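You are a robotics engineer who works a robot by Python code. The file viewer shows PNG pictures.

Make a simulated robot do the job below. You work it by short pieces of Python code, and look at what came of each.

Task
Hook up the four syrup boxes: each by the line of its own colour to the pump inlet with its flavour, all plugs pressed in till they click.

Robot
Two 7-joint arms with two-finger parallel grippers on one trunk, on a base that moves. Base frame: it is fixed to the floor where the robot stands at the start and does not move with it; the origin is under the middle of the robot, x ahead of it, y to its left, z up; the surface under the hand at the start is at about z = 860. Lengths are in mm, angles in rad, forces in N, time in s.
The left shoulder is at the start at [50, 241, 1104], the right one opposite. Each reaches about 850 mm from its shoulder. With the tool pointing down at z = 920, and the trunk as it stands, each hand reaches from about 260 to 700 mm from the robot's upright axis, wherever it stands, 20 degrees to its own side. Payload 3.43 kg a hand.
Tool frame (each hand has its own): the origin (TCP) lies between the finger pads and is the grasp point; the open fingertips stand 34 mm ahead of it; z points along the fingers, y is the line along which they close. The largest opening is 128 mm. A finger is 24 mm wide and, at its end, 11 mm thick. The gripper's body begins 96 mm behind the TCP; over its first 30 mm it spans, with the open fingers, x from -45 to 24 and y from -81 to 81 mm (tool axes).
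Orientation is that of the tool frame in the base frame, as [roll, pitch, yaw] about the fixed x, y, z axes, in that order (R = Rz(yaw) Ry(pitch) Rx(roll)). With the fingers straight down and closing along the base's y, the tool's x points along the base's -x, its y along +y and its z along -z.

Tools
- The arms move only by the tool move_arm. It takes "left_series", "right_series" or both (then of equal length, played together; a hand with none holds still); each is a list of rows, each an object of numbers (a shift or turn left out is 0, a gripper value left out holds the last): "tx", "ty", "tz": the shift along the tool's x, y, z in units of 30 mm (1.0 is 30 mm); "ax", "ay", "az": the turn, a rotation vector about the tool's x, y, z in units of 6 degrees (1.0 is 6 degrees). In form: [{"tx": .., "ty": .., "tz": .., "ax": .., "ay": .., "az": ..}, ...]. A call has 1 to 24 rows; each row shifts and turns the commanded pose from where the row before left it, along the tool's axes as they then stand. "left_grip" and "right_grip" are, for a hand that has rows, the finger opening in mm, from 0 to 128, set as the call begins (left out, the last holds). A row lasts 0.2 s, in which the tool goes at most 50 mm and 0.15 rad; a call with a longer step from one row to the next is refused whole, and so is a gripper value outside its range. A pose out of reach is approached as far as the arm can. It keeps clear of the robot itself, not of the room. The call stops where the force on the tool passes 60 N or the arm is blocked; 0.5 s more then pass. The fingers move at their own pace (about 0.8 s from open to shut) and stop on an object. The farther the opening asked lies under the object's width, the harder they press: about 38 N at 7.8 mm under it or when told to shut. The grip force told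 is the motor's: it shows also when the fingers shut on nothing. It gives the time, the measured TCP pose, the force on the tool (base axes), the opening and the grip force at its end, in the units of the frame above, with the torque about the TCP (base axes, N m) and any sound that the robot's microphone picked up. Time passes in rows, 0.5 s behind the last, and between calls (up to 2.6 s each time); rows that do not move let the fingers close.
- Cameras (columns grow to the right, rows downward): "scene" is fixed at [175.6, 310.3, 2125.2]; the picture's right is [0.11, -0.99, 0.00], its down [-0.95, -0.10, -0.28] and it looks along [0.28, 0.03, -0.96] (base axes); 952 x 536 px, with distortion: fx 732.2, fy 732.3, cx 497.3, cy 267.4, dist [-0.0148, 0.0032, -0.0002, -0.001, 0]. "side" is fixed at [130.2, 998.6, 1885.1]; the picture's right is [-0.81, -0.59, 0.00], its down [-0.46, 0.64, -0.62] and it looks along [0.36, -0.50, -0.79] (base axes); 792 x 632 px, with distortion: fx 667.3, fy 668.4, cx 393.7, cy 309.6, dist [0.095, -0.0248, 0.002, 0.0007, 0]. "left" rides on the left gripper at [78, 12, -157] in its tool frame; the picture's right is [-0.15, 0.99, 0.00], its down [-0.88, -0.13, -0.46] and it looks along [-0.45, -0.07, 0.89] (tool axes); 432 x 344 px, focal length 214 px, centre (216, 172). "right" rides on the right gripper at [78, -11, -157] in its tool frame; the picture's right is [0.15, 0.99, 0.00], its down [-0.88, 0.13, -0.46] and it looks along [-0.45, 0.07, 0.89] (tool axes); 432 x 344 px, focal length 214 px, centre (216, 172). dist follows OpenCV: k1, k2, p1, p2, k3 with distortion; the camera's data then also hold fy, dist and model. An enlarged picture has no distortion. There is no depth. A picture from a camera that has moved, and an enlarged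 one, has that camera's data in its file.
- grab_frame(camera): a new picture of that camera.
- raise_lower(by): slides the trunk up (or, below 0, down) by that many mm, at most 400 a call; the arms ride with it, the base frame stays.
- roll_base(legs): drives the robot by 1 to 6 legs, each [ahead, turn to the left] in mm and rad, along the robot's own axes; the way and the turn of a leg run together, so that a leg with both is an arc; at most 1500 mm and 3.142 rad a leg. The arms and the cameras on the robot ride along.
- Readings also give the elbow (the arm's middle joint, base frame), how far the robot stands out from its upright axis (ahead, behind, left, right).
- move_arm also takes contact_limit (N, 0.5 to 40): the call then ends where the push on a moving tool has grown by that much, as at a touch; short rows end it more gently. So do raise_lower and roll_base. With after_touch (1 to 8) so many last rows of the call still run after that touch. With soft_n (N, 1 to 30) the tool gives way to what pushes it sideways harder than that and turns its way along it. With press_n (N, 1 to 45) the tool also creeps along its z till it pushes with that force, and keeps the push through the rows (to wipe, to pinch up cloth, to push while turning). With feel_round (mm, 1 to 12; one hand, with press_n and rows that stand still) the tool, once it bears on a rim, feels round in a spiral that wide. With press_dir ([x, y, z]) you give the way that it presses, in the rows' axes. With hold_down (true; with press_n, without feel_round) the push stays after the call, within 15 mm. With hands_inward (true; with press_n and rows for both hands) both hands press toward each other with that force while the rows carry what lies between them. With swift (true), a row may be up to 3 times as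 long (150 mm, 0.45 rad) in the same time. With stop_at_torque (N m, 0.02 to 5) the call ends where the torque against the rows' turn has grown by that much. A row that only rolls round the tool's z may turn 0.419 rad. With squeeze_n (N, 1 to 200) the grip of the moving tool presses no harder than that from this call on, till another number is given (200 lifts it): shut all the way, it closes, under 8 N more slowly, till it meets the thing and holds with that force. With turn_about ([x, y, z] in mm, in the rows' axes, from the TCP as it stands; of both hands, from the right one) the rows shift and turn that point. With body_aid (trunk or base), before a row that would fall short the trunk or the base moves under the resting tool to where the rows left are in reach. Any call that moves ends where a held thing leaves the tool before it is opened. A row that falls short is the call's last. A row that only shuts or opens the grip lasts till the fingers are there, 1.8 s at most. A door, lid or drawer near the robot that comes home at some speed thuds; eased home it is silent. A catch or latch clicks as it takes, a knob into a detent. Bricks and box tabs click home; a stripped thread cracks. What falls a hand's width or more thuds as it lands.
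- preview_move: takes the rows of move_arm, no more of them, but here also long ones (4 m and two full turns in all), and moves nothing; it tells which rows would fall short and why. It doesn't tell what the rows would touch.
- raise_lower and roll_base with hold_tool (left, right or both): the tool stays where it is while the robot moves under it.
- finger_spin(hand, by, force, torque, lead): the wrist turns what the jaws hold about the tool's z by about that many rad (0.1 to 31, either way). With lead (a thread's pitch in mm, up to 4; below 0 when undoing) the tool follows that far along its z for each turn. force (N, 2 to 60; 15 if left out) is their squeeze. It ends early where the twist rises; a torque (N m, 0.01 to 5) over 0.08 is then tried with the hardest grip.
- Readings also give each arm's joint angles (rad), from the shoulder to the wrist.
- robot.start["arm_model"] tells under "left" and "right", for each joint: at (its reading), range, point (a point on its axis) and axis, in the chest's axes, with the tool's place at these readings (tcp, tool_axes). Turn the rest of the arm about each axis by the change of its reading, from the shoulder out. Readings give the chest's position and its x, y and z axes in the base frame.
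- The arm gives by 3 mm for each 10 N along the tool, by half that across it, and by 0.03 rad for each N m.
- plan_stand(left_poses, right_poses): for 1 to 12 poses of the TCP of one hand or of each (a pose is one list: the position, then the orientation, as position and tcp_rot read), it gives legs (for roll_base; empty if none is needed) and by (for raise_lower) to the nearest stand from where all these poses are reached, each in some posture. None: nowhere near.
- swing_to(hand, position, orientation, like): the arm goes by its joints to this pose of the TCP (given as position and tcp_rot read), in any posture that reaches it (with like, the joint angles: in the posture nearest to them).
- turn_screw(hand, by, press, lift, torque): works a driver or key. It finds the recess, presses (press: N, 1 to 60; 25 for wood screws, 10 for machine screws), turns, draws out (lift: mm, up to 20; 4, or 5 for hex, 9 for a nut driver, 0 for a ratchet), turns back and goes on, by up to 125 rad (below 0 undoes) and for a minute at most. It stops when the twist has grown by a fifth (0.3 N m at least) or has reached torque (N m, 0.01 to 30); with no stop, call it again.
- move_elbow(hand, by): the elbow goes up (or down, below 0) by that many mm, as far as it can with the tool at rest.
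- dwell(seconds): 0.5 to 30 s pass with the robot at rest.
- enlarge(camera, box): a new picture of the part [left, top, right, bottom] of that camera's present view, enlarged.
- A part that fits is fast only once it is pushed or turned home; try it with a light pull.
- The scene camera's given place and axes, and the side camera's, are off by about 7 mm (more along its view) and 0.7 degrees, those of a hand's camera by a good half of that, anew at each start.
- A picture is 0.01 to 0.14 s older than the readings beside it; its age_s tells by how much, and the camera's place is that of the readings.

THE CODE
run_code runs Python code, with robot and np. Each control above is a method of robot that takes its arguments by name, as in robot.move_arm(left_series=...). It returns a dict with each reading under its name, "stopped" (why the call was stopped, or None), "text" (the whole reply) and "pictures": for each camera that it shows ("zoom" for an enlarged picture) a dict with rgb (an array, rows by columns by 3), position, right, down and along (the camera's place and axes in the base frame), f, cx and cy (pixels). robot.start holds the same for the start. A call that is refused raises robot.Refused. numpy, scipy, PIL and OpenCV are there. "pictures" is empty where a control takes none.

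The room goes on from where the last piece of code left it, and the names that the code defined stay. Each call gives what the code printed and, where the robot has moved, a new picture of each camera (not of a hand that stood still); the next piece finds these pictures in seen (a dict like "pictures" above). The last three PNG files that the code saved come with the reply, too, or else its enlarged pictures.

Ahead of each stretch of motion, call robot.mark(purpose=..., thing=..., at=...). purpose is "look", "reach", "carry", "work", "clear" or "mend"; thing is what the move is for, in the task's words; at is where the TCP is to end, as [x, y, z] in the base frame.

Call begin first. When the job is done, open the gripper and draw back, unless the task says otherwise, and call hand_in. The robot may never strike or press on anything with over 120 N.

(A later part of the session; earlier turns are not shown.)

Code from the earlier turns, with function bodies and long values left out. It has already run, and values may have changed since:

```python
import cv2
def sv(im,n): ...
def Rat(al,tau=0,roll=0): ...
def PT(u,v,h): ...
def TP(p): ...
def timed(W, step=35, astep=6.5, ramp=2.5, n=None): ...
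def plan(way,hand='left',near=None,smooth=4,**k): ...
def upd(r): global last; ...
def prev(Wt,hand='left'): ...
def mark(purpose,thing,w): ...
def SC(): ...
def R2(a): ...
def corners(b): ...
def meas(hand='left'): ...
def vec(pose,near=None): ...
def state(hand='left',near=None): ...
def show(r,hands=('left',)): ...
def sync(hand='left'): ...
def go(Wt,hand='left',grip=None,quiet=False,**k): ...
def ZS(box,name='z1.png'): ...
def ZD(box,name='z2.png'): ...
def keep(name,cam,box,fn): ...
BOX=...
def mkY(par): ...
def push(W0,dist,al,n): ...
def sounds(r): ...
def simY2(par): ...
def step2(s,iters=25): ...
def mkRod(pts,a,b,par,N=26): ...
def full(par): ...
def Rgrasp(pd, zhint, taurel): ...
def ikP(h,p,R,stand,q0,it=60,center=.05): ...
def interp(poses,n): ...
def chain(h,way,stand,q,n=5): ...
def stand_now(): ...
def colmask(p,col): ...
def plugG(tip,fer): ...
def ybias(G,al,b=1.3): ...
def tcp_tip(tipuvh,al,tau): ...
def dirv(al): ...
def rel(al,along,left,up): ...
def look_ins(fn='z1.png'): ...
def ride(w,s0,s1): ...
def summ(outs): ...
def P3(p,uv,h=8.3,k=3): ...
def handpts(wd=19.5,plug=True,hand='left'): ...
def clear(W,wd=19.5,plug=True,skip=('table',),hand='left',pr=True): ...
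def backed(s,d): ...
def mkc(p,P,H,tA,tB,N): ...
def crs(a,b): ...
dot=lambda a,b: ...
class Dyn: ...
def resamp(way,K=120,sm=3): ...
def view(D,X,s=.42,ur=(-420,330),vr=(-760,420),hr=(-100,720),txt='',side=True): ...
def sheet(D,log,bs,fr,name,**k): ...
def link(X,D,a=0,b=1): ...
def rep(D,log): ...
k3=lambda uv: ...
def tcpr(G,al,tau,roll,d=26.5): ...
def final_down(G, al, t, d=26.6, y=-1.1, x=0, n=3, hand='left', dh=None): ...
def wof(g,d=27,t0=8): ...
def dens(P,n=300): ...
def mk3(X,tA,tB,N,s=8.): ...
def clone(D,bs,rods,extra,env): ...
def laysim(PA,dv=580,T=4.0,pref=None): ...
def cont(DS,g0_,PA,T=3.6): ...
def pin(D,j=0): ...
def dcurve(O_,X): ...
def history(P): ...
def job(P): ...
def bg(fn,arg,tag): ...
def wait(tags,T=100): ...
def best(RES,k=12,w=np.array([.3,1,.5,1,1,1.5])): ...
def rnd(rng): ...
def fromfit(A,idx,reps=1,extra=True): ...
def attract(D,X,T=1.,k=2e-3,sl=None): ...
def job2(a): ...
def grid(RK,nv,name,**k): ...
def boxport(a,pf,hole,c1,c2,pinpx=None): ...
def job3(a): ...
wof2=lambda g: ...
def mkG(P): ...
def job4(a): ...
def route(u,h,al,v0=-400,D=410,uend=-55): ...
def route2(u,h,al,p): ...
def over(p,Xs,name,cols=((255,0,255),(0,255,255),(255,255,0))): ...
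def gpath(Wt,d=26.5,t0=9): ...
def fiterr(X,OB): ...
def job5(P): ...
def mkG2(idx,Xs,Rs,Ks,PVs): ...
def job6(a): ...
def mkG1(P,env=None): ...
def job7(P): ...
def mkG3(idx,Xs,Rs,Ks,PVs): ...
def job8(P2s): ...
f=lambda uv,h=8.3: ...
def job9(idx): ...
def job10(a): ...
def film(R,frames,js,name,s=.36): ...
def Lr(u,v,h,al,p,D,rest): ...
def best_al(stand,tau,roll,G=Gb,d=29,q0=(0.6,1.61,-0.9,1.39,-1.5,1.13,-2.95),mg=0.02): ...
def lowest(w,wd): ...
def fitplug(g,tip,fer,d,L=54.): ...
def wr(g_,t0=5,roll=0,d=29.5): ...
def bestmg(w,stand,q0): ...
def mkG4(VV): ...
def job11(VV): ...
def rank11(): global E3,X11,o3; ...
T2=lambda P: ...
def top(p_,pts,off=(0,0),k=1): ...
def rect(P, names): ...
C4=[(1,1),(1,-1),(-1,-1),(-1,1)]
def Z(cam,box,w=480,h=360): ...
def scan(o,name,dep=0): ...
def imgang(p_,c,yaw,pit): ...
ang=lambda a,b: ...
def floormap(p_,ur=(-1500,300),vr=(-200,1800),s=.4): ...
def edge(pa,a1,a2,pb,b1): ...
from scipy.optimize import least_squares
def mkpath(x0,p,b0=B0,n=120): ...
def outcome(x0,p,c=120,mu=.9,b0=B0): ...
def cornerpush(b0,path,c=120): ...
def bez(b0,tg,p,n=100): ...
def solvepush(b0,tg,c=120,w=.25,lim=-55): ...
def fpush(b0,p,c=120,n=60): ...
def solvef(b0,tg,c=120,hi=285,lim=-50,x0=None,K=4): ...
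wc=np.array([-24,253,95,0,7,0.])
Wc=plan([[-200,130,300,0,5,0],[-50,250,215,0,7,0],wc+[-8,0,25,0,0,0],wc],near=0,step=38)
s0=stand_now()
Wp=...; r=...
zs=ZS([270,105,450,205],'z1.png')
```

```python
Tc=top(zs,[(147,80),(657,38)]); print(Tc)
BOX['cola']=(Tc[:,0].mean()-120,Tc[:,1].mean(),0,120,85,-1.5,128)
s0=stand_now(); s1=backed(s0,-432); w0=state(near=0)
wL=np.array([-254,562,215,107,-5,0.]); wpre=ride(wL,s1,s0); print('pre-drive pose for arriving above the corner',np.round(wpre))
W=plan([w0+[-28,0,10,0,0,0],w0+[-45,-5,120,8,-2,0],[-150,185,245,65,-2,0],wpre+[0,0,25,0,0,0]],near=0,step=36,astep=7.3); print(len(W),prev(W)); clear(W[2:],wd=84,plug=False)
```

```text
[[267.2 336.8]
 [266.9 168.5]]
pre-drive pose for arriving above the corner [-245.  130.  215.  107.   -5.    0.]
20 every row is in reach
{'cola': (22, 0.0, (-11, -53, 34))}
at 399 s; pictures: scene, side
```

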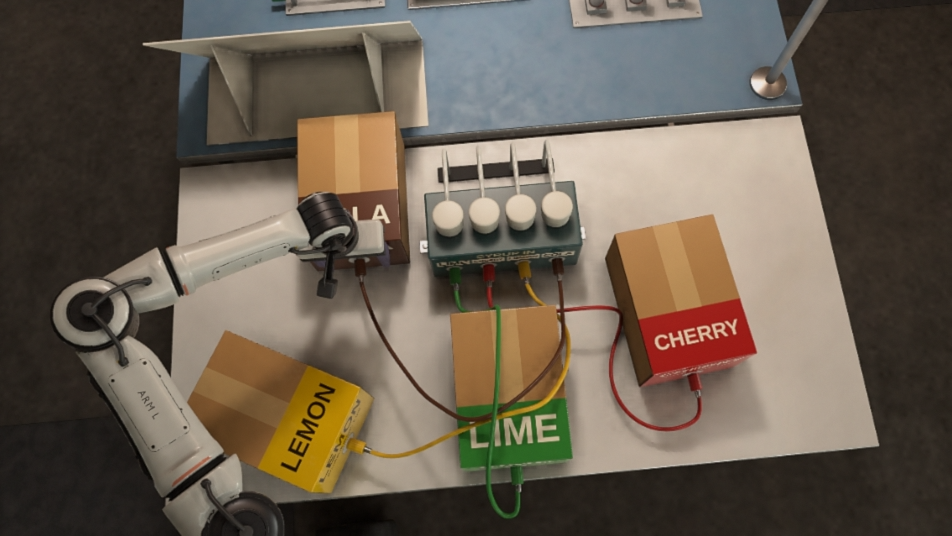

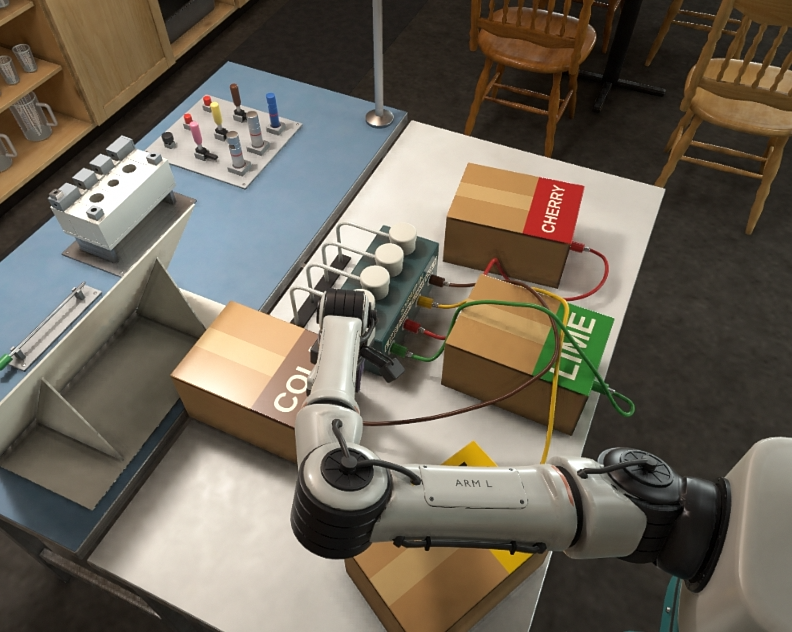

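```python
mark('reach','LEMON syrup box',[-250,548,84])
r=go(W); print(sounds(r))
if not r['stopped']:
    r=upd(robot.roll_base(legs=[[-432,0]])); sync('left'); sync('right'); show(r); print(stand_now(),sounds(r))
    p=keep('lm','left',[0,0,432,344],'z1.png'); sv(cv2.resize(p['rgb'],None,fx=3,fy=3,interpolation=cv2.INTER_CUBIC),'z1.png')
```

```text
left meas [-244.4  131.3  241.7  106.7   -5.    -0. ] aim [-244.9  130.1  240.   107.    -5.    -0. ] F [-0.8 -1.   0.3] T [-0.0, -0.01, -0.03] w 83.8 gf 0.0 q [0.52, 2.18, -0.27, 2.29, -1.03, 1.39, 0.71]
t 403.7 stopped None {} base [-145.3, 617.0, -1.346] chest [-144.1, 617.0, 1199.9]
[]
left meas [-253.3  561.5  242.7  106.5   -5.    -0.1] aim [-253.3  561.5  242.7  106.5   -5.    -0.1] F [-0.1  0.7  0.8] T [-0.08, 0.02, 0.01] w 83.8 gf 0.1 q [0.52, 2.18, -0.28, 2.29, -1.03, 1.39, 0.71]
t 406.2 stopped None {} base [-242.0, 1032.4, -1.345] chest [-239.8, 1036.5, 1201.4]
(-652, 831, np.float64(-88.8), 1201) []
at 406 s; pictures: scene, right, left, side, z1.png
```

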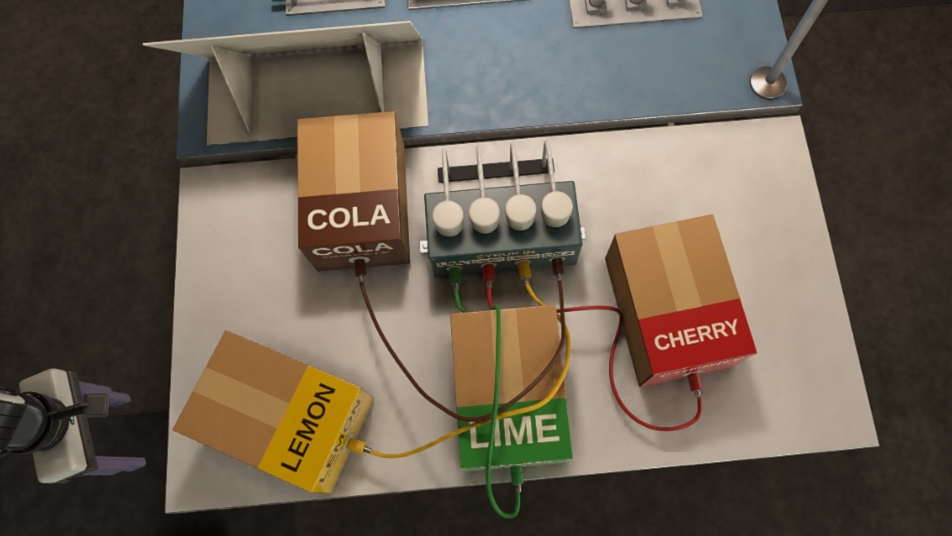

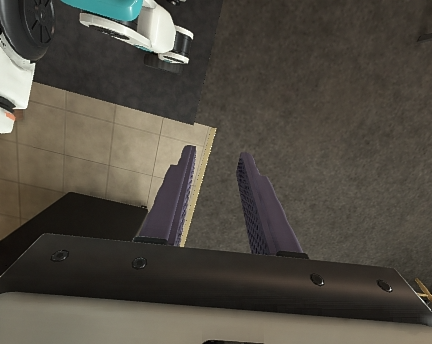

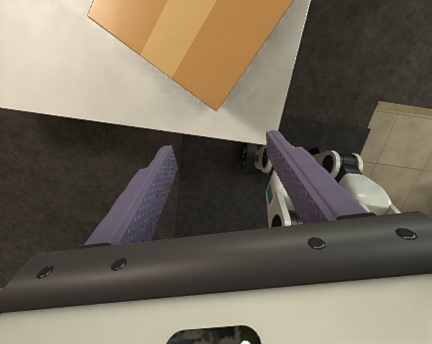

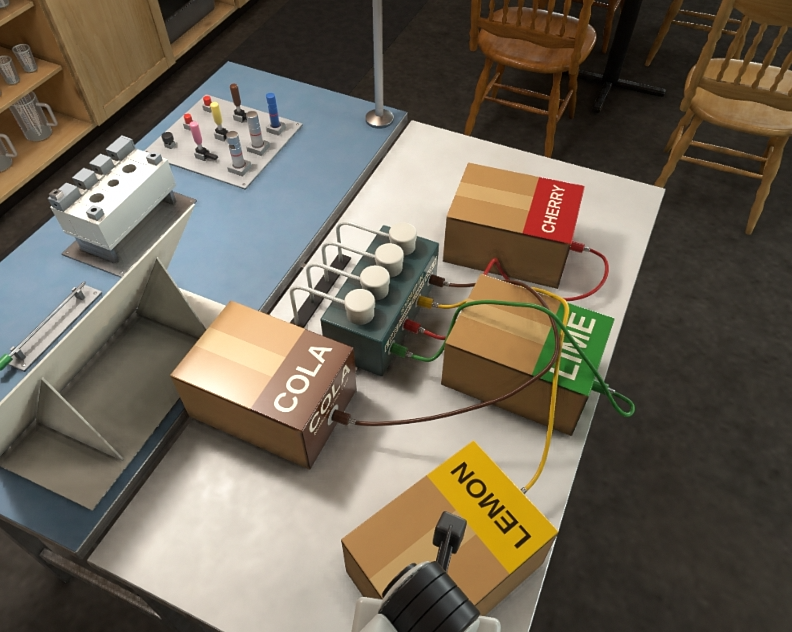

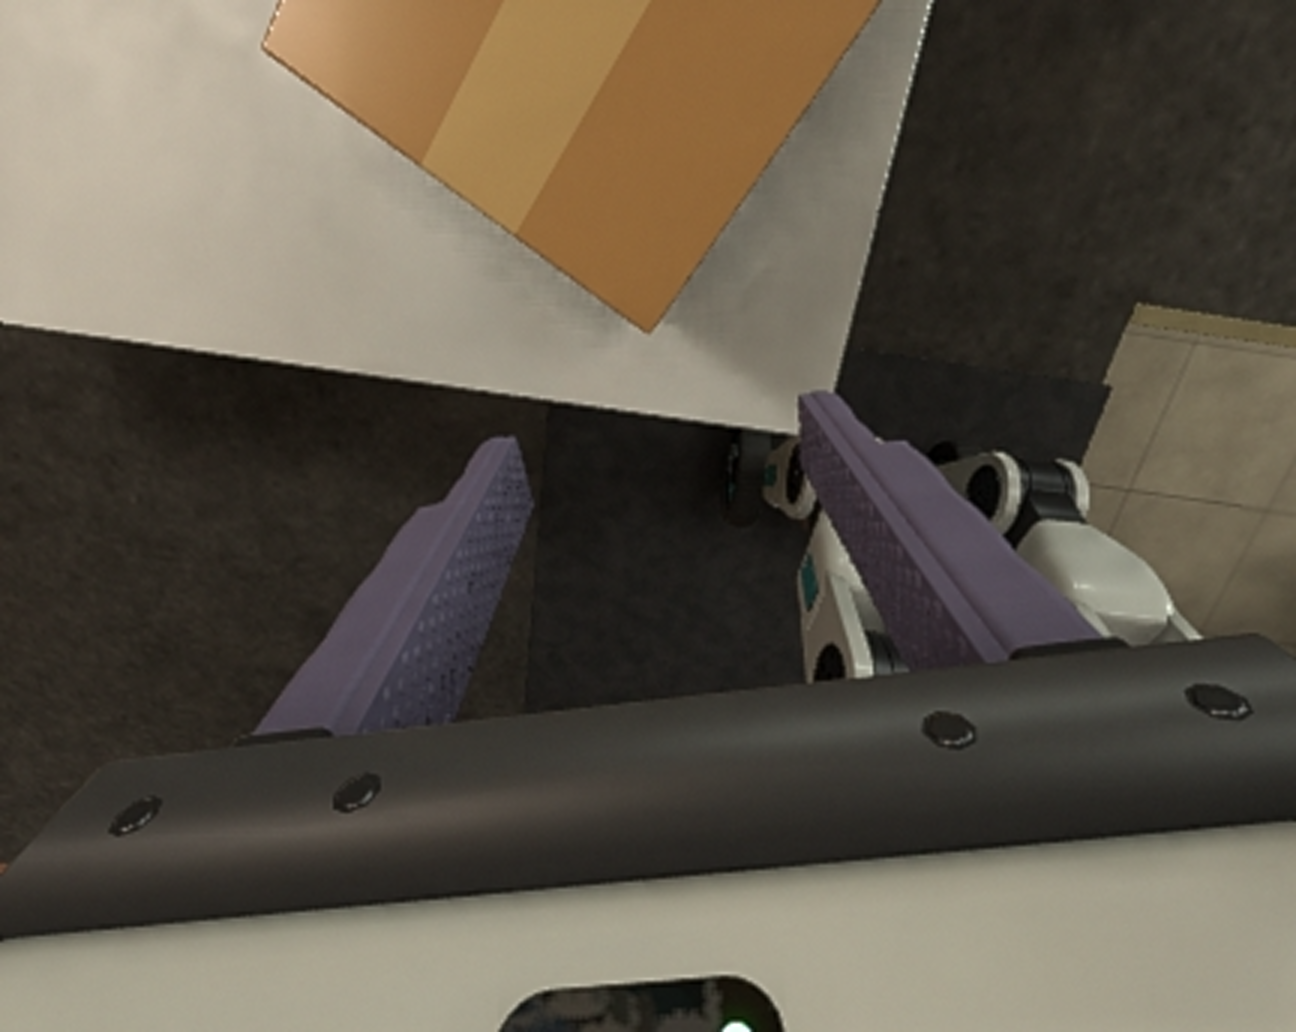

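```python
print('hand',P3(p,(650,332),128),P3(p,(263,47),128))
bl,e_=rect(top(SC(),[(173,429.5),(226,331),(358,386),(312,492)]),C4); print(bl,e_)
B0=np.r_[bl[:2],np.radians(bl[2])]; print({k:np.round(v,1) for k,v in corners(B0).items()})
TG=np.array([-179,249,2.])
def pushplan(b0,c=120,K=4,hi=286,x0=None):
    p_=solvef(b0,TG,c=c,hi=hi,K=K,x0=x0); o=fpush(b0,p_,c); ps=np.interp(np.linspace(0,1,len(o)),np.linspace(0,1,len(p_)-1),p_[1:]); ws=[]
    for b,a in zip(o,ps):
        al=np.degrees(b[2])+45; q=corners(b)['BL']-3*dirv(al)[:2]+8.0*dirv(np.degrees(b[2])+a)[:2]; ws.append([*q,84,al,-5,0])
    print('plan',np.round(p_),'end',np.round(o[-1][:2]),round(np.degrees(o[-1][2]),1)); return np.array(ws),o
ws,o=pushplan(B0); al0=np.degrees(B0[2])+45; wa=np.r_[corners(B0)['BL']+9*dirv(al0)[:2],84,al0,-5,0]
Wd=plan([wa+[-3,10,70,0,0,0],wa+[-1,3,15,0,0,0],wa],near=107,step=30); print(len(Wd),prev(Wd))
W1=timed(np.vstack([wa,ws[2:25]]),step=11,astep=3,ramp=2); print(len(W1),prev(np.vstack([Wd,W1]))); print(np.round(W1[[0,3,6,-1]],1),np.round(o[24][:2]),np.degrees(o[24][2]))
```

```text
hand [-245.   531.8  128. ] [-96.1 453.8 128. ]
[-228.   387.7   62.8] 4.6
{'BL': array([-248.7,  533.3]), 'BR': array([-97.5, 455.6]), 'FR': array([-207.3,  242.1]), 'FL': array([-358.5,  319.8])}
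plan [160. 286. 248. 238. 286.] end [-179.  249.] 2.0
8 every row is in reach
15 every row is in reach
[[-249.2  540.5   84.   107.5   -5.     0. ]
 [-224.   527.    84.   104.    -5.     0. ]
 [-193.8  518.3   84.    96.6   -5.     0. ]
 [-138.6  471.5   84.    80.5   -5.     0. ]] [-188.  343.] 35.46838163354967
at 406 s; pictures: scene, side
```

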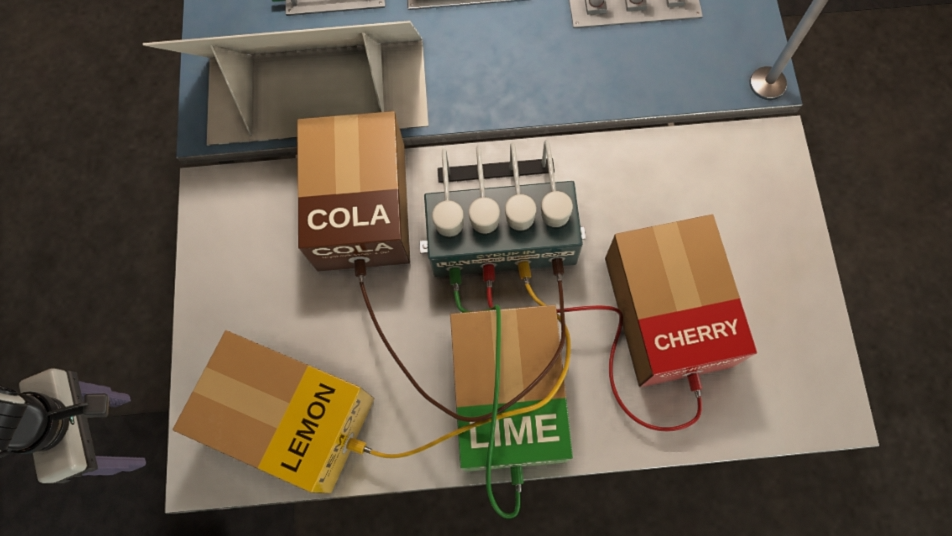

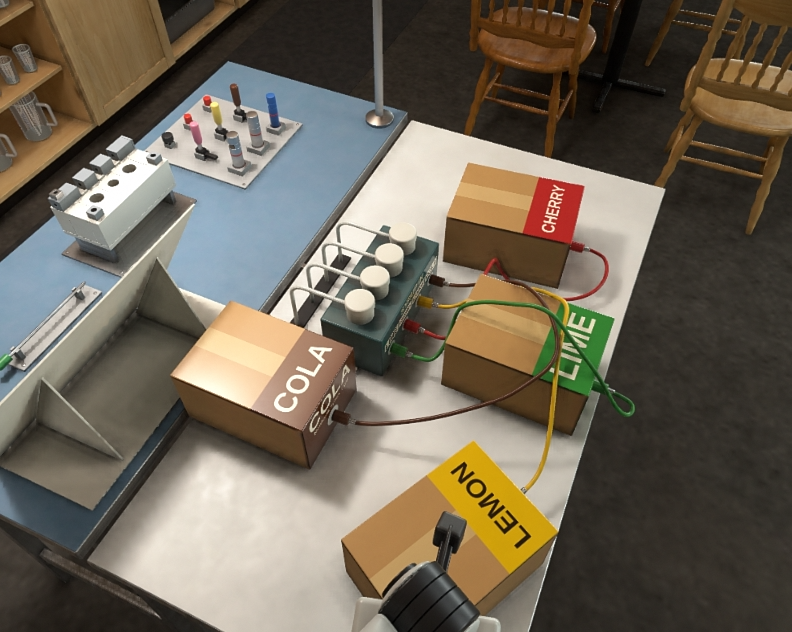

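```python
B0=np.array([-226.2,387,np.radians(62.35)]); ws,o=pushplan(B0); al0=np.degrees(B0[2])+45; cBL=corners(B0)['BL']
wa=np.r_[cBL+8*dirv(al0)[:2],84,al0,-5,0]; wb=np.r_[cBL-3*dirv(al0)[:2],84,al0,-5,0]
Wd=plan([wa+[-3,10,70,0,0,0],wa+[-1,3,15,0,0,0],wa],near=107,step=30); W1=timed(np.vstack([wa,wb,ws[1:25]]),step=11,astep=3,ramp=2)
t_=prev(np.vstack([Wd,W1])); print(len(Wd),len(W1),t_)
if t_.startswith('every'):
    mark('reach','LEMON syrup box',wb); r=go(Wd,grip=34)
    if not r['stopped'] and np.linalg.norm(r['left_ft_force'])<4:
        mark('work','slide the LEMON box back to its place',ws[-1]); r=go(W1); print(sounds(r))
zs=ZS([190,250,480,500],'z1.png')
```

```text
plan [159. 286. 249. 236. 286.] end [-179.  249.] 2.0
8 15 every row is in reach
left meas [-251.   540.6   81.7  107.6   -5.    -0. ] aim [-248.2  540.4   84.   107.3   -5.    -0. ] F [ 0.6 -0.2  0.1] T [-0.02, 0.01, -0.02] w 33.8 gf 0.1 q [0.2, 1.94, -0.49, 2.34, -1.57, 1.08, 0.95]
t 408.3 stopped None {} base [-242.0, 1032.4, -1.345] chest [-239.5, 1035.6, 1200.5]
left meas [-137.8  478.2   82.3   79.4   -3.6    0.9] aim [-134.7  470.4   84.    79.7   -5.    -0. ] F [-4.2 16.3  2.1] T [0.51, 0.14, -0.21] w 35.9 gf 5.7 q [0.18, 1.73, -0.39, 1.81, -1.44, 1.28, -0.03]
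t 411.6 stopped None {} base [-242.0, 1032.4, -1.345] chest [-240.1, 1037.4, 1200.2]
[]
at 412 s; pictures: scene, left, side, z1.png
```

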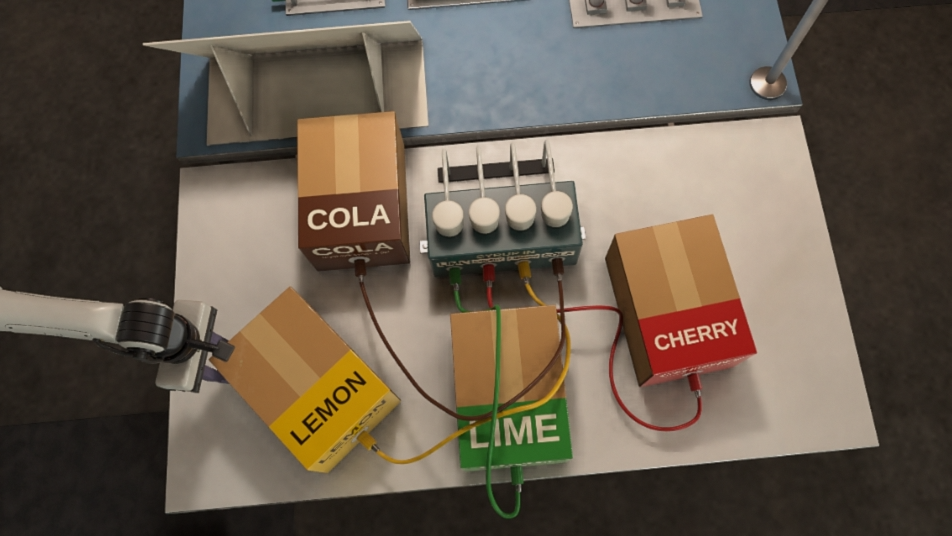

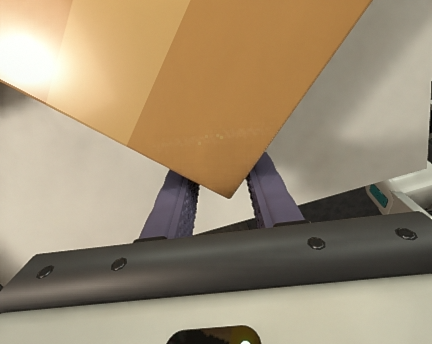

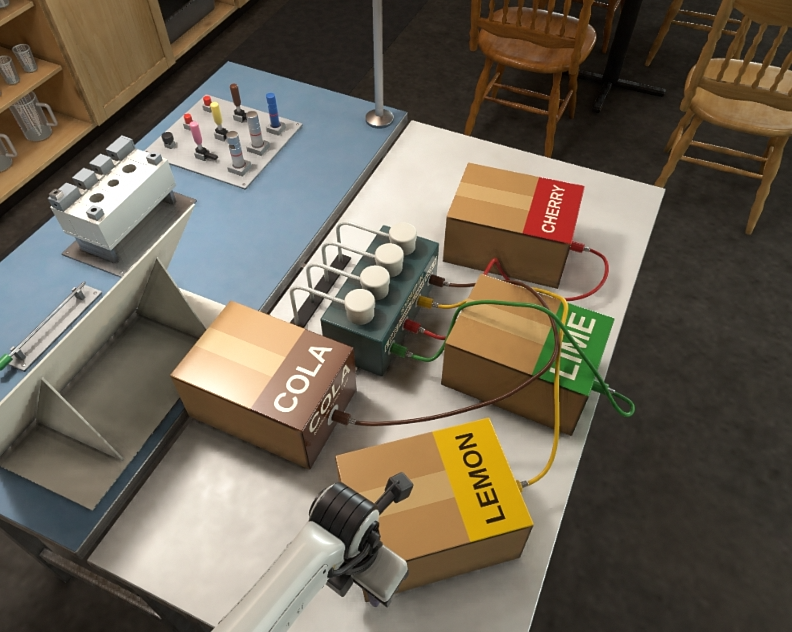

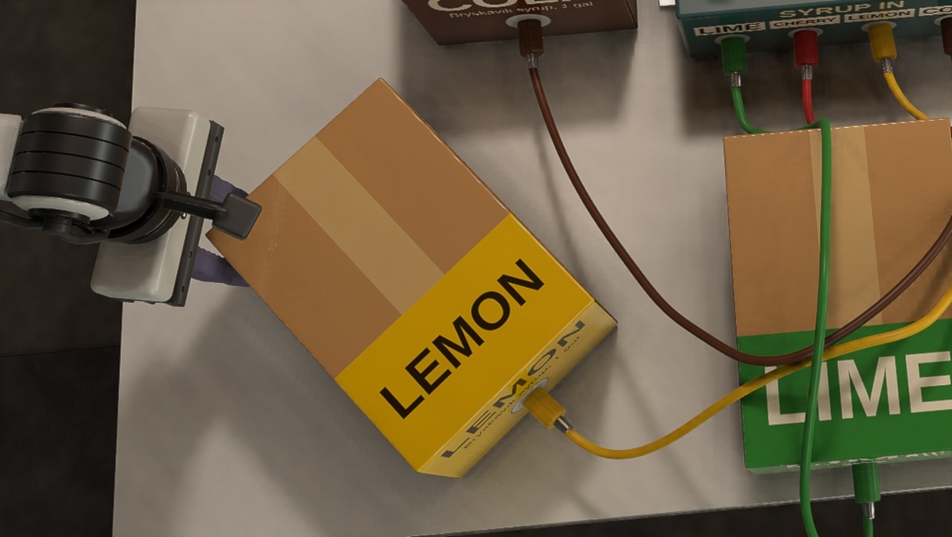

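```python
import inspect
zs=ZS([190,250,480,500])
print(rect(top(zs,[(206,235),(380,78),(594,299),(417,471)]),C4))
print(C4, TG, BOX)
print(state(near=80), meas())
```

```text
(array([-180.4,  338.6,   40.2]), np.float64(2.1))
[(1, 1), (1, -1), (-1, -1), (-1, 1)] [-179.  249.    2.] {'table': (-51, 0, 0, 313, 596, -60, -1.5), 'pump': (57, -1.5, 0, 61, 129, -1.5, 108), 'knobs': (59, -1.5, 0, 23, 113, 100, 149), 'cola': (np.float64(147.07461135362803), np.float64(252.64089261332012), 0, 120, 85, -1.5, 128), 'cherry': (-102, -281, 6.6, 120, 85, -1.5, 128), 'lime': (-224.8, 13, 0, 120, 85, -1.5, 128), 'lemon': (-226.5, 389.5, 62.3, 120, 85, -1.5, 128), 'y1': (-42, -33, 5, 40, 6, -1.5, 56), 'y2': (-97, -55, 42, 26, 5, -1.5, 90), 'blue': (580, 0, 0, 300, 620, -40, 25)}
[-134.7  470.4   84.    79.7   -5.    -0. ] (array([335.1, 794.8, 943.8]), array([[ 0. , -1. , -0. ],
       [-1. , -0. , -0.1],
       [ 0.1,  0. , -1. ]]))
at 412 s; pictures: z1.png
```

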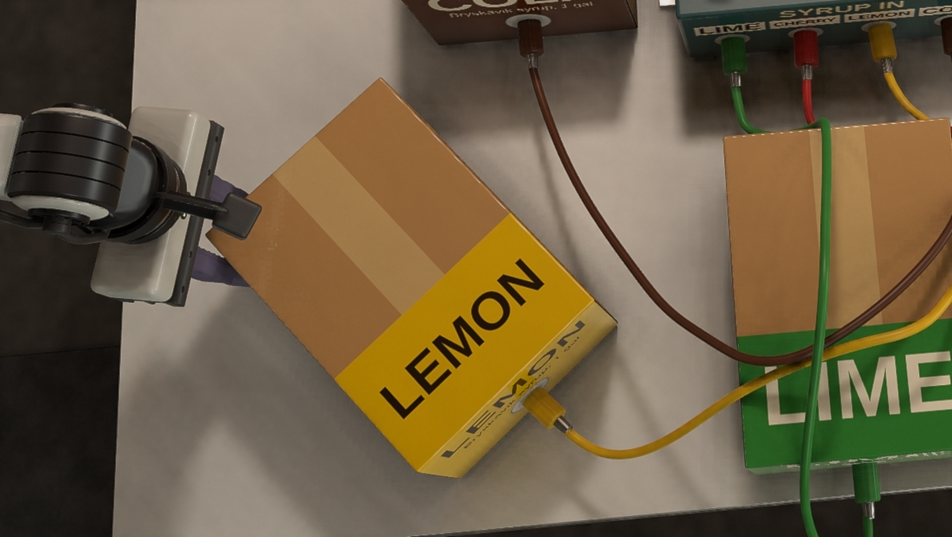

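```python
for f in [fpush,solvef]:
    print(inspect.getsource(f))
b1=np.array([-180.4,338.6,np.radians(40.2)])
print({k:np.round(v) for k,v in corners(b1).items()})
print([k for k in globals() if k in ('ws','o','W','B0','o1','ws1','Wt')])
try:
    print(np.round(ws[::3],1)); print(np.round(np.c_[o[:,:2],np.degrees(o[:,2])][::3],1))
except Exception as e: print(e)
```

```text
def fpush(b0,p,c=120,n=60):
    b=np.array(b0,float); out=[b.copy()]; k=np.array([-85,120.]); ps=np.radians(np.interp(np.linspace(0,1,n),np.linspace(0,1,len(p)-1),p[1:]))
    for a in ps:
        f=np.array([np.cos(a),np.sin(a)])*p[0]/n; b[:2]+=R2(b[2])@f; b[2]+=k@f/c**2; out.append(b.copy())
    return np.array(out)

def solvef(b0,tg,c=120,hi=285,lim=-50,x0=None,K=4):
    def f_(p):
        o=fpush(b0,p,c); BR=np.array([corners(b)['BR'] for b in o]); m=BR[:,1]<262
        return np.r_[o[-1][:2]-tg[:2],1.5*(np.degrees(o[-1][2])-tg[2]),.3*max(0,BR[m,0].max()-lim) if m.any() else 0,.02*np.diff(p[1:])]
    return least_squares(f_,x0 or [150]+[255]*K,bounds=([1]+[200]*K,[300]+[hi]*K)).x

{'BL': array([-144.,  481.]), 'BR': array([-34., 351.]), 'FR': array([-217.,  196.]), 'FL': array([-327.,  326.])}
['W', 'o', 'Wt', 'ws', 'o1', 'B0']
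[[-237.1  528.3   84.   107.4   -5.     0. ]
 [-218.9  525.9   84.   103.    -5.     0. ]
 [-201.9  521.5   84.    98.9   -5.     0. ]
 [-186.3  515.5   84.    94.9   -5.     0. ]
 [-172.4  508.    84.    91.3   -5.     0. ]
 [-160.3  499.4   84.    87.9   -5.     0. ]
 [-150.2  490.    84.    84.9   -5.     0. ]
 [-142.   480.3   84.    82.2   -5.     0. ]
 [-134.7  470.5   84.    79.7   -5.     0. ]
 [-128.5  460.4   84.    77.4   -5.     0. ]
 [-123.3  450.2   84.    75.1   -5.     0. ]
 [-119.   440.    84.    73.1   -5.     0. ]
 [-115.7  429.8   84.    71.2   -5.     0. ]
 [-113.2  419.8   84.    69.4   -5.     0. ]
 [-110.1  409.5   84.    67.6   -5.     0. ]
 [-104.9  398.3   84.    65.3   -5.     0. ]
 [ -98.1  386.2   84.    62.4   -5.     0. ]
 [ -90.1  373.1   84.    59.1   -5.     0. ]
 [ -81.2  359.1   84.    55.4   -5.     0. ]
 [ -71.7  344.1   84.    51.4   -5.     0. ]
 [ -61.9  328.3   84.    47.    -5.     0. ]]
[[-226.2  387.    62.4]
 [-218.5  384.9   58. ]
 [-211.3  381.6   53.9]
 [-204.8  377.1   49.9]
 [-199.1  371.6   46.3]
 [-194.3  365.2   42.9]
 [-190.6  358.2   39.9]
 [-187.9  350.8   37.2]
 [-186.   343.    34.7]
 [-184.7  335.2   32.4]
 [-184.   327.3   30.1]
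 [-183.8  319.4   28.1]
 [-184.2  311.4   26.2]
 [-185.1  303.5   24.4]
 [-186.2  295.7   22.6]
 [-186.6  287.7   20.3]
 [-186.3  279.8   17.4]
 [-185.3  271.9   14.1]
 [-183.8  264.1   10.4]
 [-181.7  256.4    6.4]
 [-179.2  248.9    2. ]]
at 412 s; pictures: none, as the robot has not moved
```

```python
path=np.array([corners(b)['BL'] for b in o[:25]])
err=corners(b1)['BL']-path[-1]; path2=path+np.linspace(0,1,len(path))[:,None]*err
for c in (100,120,130,140,150,170):
    oo,fd=cornerpush(B0 if abs(B0[2])<3 else [B0[0],B0[1],np.radians(B0[2])],path2[1:],c); print(c,np.round(oo[-1][:2]),round(np.degrees(oo[-1][2]),1),np.round(fd[::4]))
print(vec(meas(),80))
for c in (120,140,160):
    w_,o_=pushplan(b1,c=c,K=3)
    print(np.round([corners(b)['BR'] for b in o_[::10]]).tolist(), np.round([corners(b)['FR'] for b in o_[::10]]).tolist())
keep_=robot.grab_frame(camera='left')
from PIL import Image
Image.fromarray(keep_['pictures']['left']['rgb']).resize((864,688)).save('l.png')
```

```text
100 [-199.  345.] 32.7 [280. 272. 264. 256. 248. 242.]
120 [-189.  341.] 36.7 [285. 276. 268. 259. 251. 244.]
130 [-184.  340.] 38.5 [286. 278. 269. 260. 252. 245.]
140 [-180.  339.] 40.3 [288. 279. 270. 261. 253. 246.]
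150 [-176.  338.] 41.9 [289. 280. 271. 262. 254. 246.]
170 [-169.  336.] 44.7 [291. 282. 272. 263. 255. 247.]
[-137.8  478.2   82.3   79.4   -3.6    0.9]
plan [109. 270. 273. 200.] end [-178.  247.] 3.1
[[-34.0, 351.0], [-23.0, 314.0], [-17.0, 276.0], [-17.0, 237.0], [-26.0, 201.0], [-40.0, 177.0], [-54.0, 169.0]] [[-217.0, 196.0], [-228.0, 189.0], [-239.0, 183.0], [-251.0, 180.0], [-264.0, 176.0], [-279.0, 168.0], [-293.0, 156.0]]
plan [120. 286. 267. 200.] end [-170.  241.] 10.3
[[-34.0, 351.0], [-18.0, 318.0], [-9.0, 282.0], [-6.0, 246.0], [-11.0, 213.0], [-22.0, 189.0], [-37.0, 178.0]] [[-217.0, 196.0], [-221.0, 190.0], [-227.0, 182.0], [-235.0, 174.0], [-245.0, 163.0], [-259.0, 150.0], [-273.0, 136.0]]
plan [118. 286. 261. 200.] end [-166.  240.] 19.1
[[-34.0, 351.0], [-18.0, 323.0], [-8.0, 293.0], [-3.0, 263.0], [-4.0, 234.0], [-12.0, 211.0], [-25.0, 199.0]] [[-217.0, 196.0], [-217.0, 188.0], [-218.0, 178.0], [-222.0, 166.0], [-229.0, 151.0], [-240.0, 136.0], [-251.0, 120.0]]
at 412 s; pictures: l.png
```

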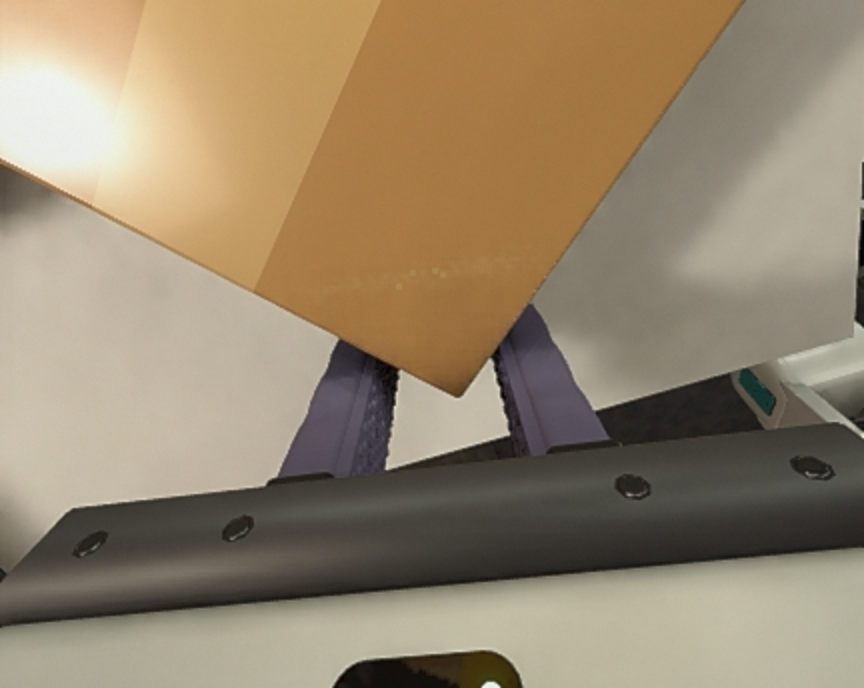

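```python
OP=124.; TH=np.radians(11)
PA=np.array([120-OP*np.sin(TH),85]); PB=np.array([120,85-OP*np.cos(TH)])
def marm(phi,mu):
    f=np.array([np.cos(phi),np.sin(phi)]); fa=np.array([mu,-1]); fb=np.array([-1,-mu])
    n=np.linalg.solve(np.c_[fa,fb],f); cr=lambda p,g:p[0]*g[1]-p[1]*g[0]
    return n[0]*cr(PA,fa)+n[1]*cr(PB,fb)
def wpush(b0,p,mu,c=140,n=60):
    b=np.array(b0,float); out=[b.copy()]; ps=np.radians(np.interp(np.linspace(0,1,n),np.linspace(0,1,len(p)-1),p[1:]))
    for a in ps:
        f=np.array([np.cos(a),np.sin(a)])*p[0]/n; b[:2]+=R2(b[2])@f; b[2]+=marm(a,mu)*p[0]/n/c**2; out.append(b.copy())
    return np.array(out)
def wsolve(b0,tg,mu,c=140,lim=-48,K=3):
    def f_(p):
        o=wpush(b0,p,mu,c); BR=np.array([corners(b)['BR'] for b in o]); ub=np.interp(-254,-BR[:,1],BR[:,0])
        return np.r_[o[-1][:2]-tg[:2],.7*(np.degrees(o[-1][2])-tg[2]),.7*max(0,ub-lim),.02*np.diff(p[1:])]
    return least_squares(f_,[90]+[250]*K,bounds=([1]+[210]*K,[300]+[288]*K)).x
for mu in (0.2,0.3,0.4,0.5):
    p_=wsolve(b1,TG,mu); o_=wpush(b1,p_,mu)
    print(mu,np.round(p_),np.round(o_[-1][:2]),round(np.degrees(o_[-1][2]),1))
    for n_ in ('BR','FR','FL'): print('  ',n_,np.round([corners(b)[n_] for b in o_[::10]]).astype(int).tolist())
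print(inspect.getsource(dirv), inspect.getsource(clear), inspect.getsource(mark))
z2=ZD([250,300,520,516])
```

```text
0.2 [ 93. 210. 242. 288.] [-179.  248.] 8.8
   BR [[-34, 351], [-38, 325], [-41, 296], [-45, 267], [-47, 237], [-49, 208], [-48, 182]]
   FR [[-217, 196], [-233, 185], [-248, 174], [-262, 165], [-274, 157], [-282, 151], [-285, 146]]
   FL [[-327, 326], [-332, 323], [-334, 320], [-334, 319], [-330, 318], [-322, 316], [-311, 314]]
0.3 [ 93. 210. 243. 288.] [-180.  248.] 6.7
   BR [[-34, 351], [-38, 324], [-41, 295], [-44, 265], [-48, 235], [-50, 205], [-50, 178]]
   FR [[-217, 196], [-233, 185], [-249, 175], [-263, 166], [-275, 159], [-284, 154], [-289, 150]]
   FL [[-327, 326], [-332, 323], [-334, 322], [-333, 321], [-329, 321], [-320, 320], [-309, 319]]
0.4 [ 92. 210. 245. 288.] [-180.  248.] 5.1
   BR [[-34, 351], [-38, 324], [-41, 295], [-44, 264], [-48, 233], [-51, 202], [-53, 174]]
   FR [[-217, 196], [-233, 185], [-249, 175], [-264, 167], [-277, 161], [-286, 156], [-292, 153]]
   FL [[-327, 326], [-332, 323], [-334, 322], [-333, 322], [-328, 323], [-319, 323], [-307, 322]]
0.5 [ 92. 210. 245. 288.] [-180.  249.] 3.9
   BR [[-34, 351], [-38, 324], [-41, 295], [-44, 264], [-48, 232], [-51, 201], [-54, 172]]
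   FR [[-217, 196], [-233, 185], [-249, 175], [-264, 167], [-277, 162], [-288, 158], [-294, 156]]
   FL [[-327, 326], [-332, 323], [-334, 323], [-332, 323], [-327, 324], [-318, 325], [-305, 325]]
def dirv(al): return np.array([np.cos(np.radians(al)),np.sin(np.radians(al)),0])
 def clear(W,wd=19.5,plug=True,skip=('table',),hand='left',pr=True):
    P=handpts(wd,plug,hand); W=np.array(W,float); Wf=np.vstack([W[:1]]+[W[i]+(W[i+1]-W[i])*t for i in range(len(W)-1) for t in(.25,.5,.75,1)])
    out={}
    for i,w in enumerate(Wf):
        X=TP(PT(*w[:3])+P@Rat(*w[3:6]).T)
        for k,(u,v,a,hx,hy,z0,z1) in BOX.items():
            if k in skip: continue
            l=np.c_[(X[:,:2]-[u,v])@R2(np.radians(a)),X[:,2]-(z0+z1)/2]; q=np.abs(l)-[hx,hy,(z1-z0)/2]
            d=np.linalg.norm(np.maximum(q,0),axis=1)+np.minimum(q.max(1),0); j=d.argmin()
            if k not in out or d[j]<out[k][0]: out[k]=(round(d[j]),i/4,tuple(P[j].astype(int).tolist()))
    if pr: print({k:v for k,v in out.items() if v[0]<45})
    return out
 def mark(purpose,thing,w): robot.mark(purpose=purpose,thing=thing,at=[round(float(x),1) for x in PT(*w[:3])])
at 412 s; pictures: z2.png
```

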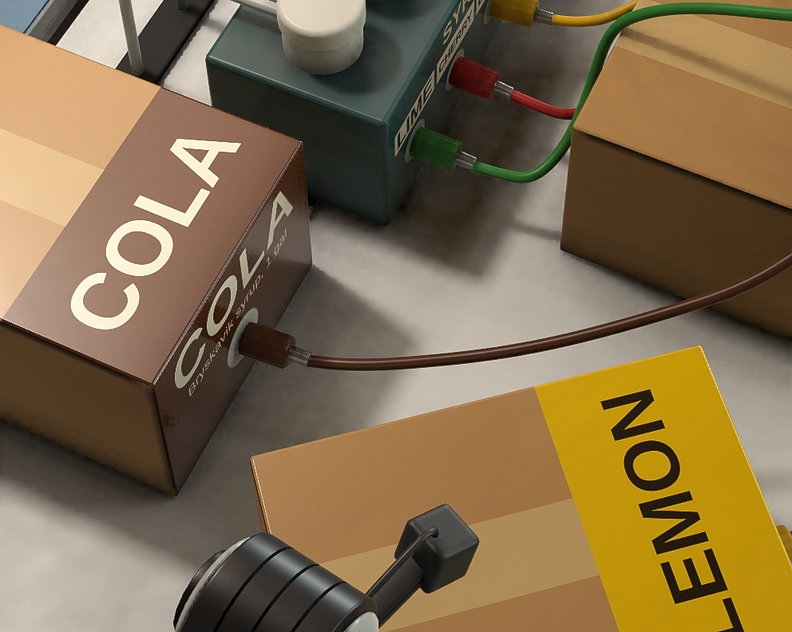

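```python
BOX['lemon']=(-180.4,338.6,40.2,120,85,-1.5,128)
HP=118
def wtcp(b,off=np.zeros(2)):
    q=(PA+PB)/2+15*np.array([np.cos(TH),np.sin(TH)])+off
    return np.array([*(b[:2]+R2(b[2])@q),HP,np.degrees(b[2]+TH),-5,0])
def wplan(b0,mu=.3,c=140,lead=6,K=3,lim=-48):
    p_=wsolve(b0,TG,mu,c=c,K=K,lim=lim); o=wpush(b0,p_,mu,c); ps=np.interp(np.linspace(0,1,len(o)),np.linspace(0,1,len(p_)-1),p_[1:])
    print('plan',np.round(p_),'end',np.round(o[-1][:2]),round(np.degrees(o[-1][2]),1))
    return np.array([wtcp(b,lead*dirv(a)[:2]) for b,a in zip(o,ps)]),o
ws,o=wplan(b1)
print(np.round(ws[::10],1))
s0=state(near=80)
wa=np.array([-134,490,100,78,-5,0.]); wb=wtcp(b1,np.array([9,9.])); 
A1=timed([s0,wa],step=9,astep=3,ramp=1.2,n=4)
A2=timed([wa,(wa+wb)/2+[4,5,4,0,0,0],wb],step=18,astep=6,ramp=1.5)
print(np.round(np.vstack([A1,A2]),1))
clear(A1[2:],34,plug=False); clear(np.vstack([A1[-1:],A2]),124,plug=False); clear([wtcp(b1)]*2,124,plug=False)
clear(ws,124,plug=False,skip=('table','lemon'))
full=np.vstack([A1,A2,ws[::6]])
print(len(full)); print(prev(full[:24]) if len(full)<=24 else prev(np.vstack([A1[-1:],A2,ws[::6]])))
```

```text
plan [ 93. 210. 243. 288.] end [-180.  248.] 6.7
[[-106.   432.9  118.    51.2   -5.     0. ]
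 [-101.9  411.4  118.    46.6   -5.     0. ]
 [ -95.8  387.8  118.    41.2   -5.     0. ]
 [ -88.3  362.5  118.    35.4   -5.     0. ]
 [ -79.2  335.9  118.    29.3   -5.     0. ]
 [ -69.1  309.2  118.    23.2   -5.     0. ]
 [ -58.1  283.8  118.    17.7   -5.     0. ]]
[[-134.6  473.3   86.4   79.5   -5.    -0. ]
 [-134.4  480.2   92.    78.9   -5.    -0. ]
 [-134.1  487.1   97.6   78.3   -5.    -0. ]
 [-134.   490.   100.    78.    -5.     0. ]
 [-131.2  487.9  101.9   76.1   -5.     0. ]
 [-122.8  481.8  107.4   70.3   -5.     0. ]
 [-114.4  475.6  113.    64.6   -5.     0. ]
 [-109.5  465.2  115.1   58.9   -5.     0. ]
 [-104.5  454.7  117.3   53.1   -5.     0. ]
 [-102.9  451.2  118.    51.2   -5.     0. ]]
{'lemon': (3, 0.0, (11, 17, 34))}
{'lemon': (9, 6.0, (11, 62, 34))}
{'lemon': (0, 0.0, (11, 62, 34))}
{}
21
left hand would fall short: row 21 (row 21: the arm is stretched; short by 8.0 mm and 0.017 rad; no clear posture reaches the last pose from here; it does with the base 100.0 mm ahead and 0.0 to the left; it does with the tool turned by [-0.227, -0.122, 0.017] rad about the base axes; with body_aid the robot looks for a place from which the rows are in reach)
at 412 s; pictures: scene, side
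```

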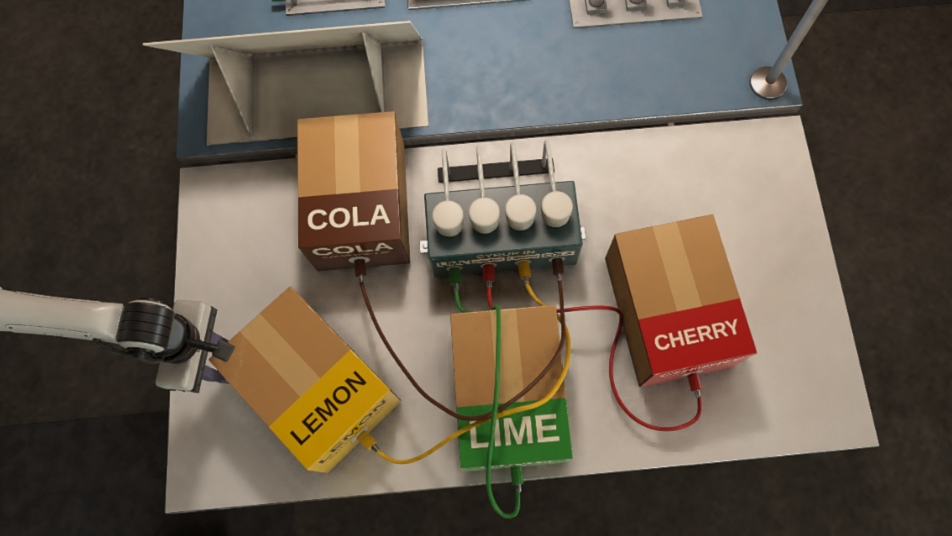

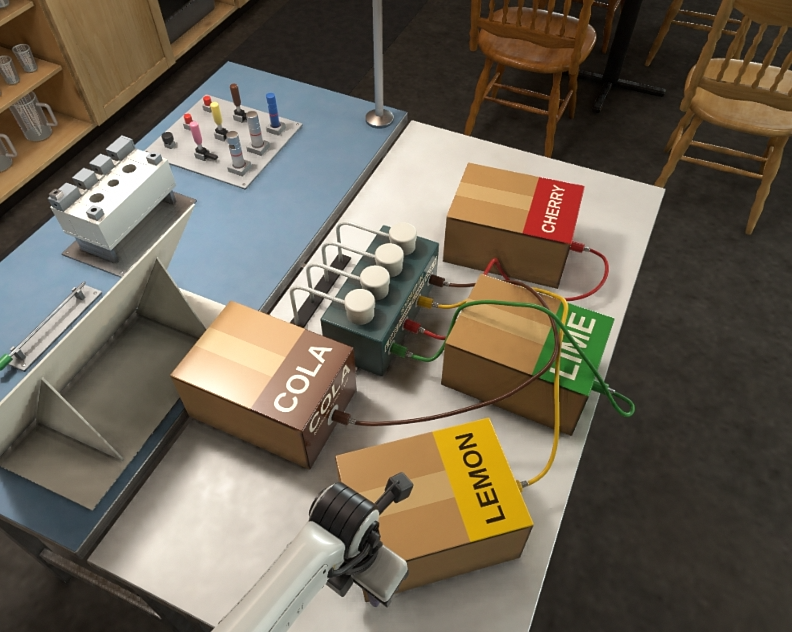

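```python
for ro in (-5,5):
    w=ws[-1].copy(); w[5]=ro
    print(ro,np.round(TP(PT(*w[:3])+Rat(*w[3:6])@[0,0,34])-TP(PT(*ws[-1][:3])+Rat(*ws[-1][3:6])@[0,0,34]),1), prev(np.vstack([A1[-1:],A2[-1:],ws[30],w]))[:200])
def lean(W,ro):
    W=np.array(W,float).copy(); ro=np.broadcast_to(ro,len(W))
    for w,r_ in zip(W,ro):
        t0=TP(PT(*w[:3])+Rat(*w[3:6])@[0,0,34]); w[5]=r_; t1=TP(PT(*w[:3])+Rat(*w[3:6])@[0,0,34]); w[:2]-=(t1-t0)[:2]
    return W
```

```text
-5 [ 0.9 -2.8  0.1] every row is in reach
5 [-0.9  2.8  0.1] left hand would fall short: row 4 (row 4: the arm is stretched; short by 22.0 mm and 0.087 rad; no clear posture reaches the last pose from here; it does with the base 100.0 mm ahead and 0.0 to the le
at 412 s; pictures: scene, side
```

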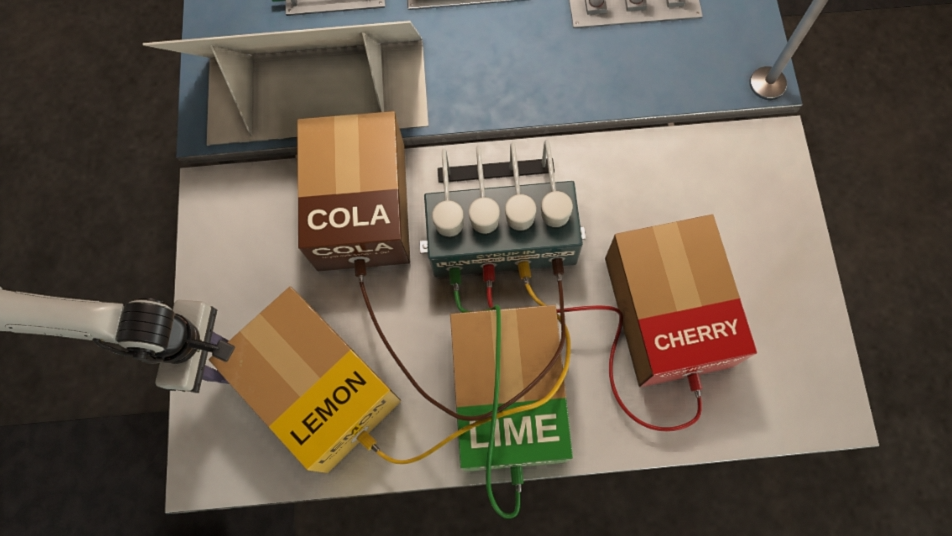

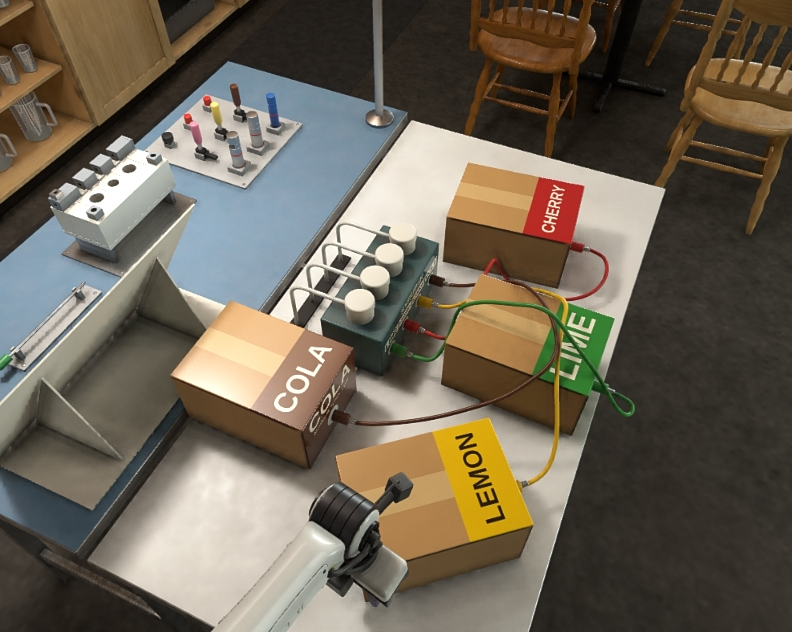

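```python
wsl=lean(ws,-7); wbl=lean([wb],-7)[0]; wm=(wa+wbl)/2+[4,5,4,0,0,0]
A2=timed([wa,wm,wbl],step=18,astep=6.5,ramp=1.3)
A3=timed(np.vstack([wbl,wsl[:27]]),step=10,astep=3,ramp=1.5)
Wt=np.vstack([A1,A2,A3]); print(len(Wt)); clear(np.vstack([A1[-1:],A2]),124,plug=False)
t_=prev(Wt); print(t_)
if 'every row' in t_:
    mark('work','LEMON box, push back to its place',Wt[-1])
    r=go(Wt,grip=124)
    print(np.round(np.r_[o[26][:2],np.degrees(o[26][2])],1))
    zs=ZS([190,250,480,500]); zd=ZD([300,330,600,600])
```

```text
20
{'lemon': (9, 6.0, (11, 62, 34))}
every row is in reach
left meas [-90.1 382.7 116.4  39.1  -3.5  -6.1] aim [-93.9 376.  118.   37.7  -5.   -7. ] F [ 7.2 12.2 -0.3] T [0.64, -0.02, 0.62] w 125.9 gf 5.8 q [0.72, 1.17, -0.35, 1.41, -1.97, 1.79, -0.94]
t 416.0 stopped None {} base [-242.0, 1032.3, -1.345] chest [-239.3, 1035.7, 1201.8]
[-188.6  299.3   26.7]
at 416 s; pictures: scene, left, side, z1.png, z2.png
```

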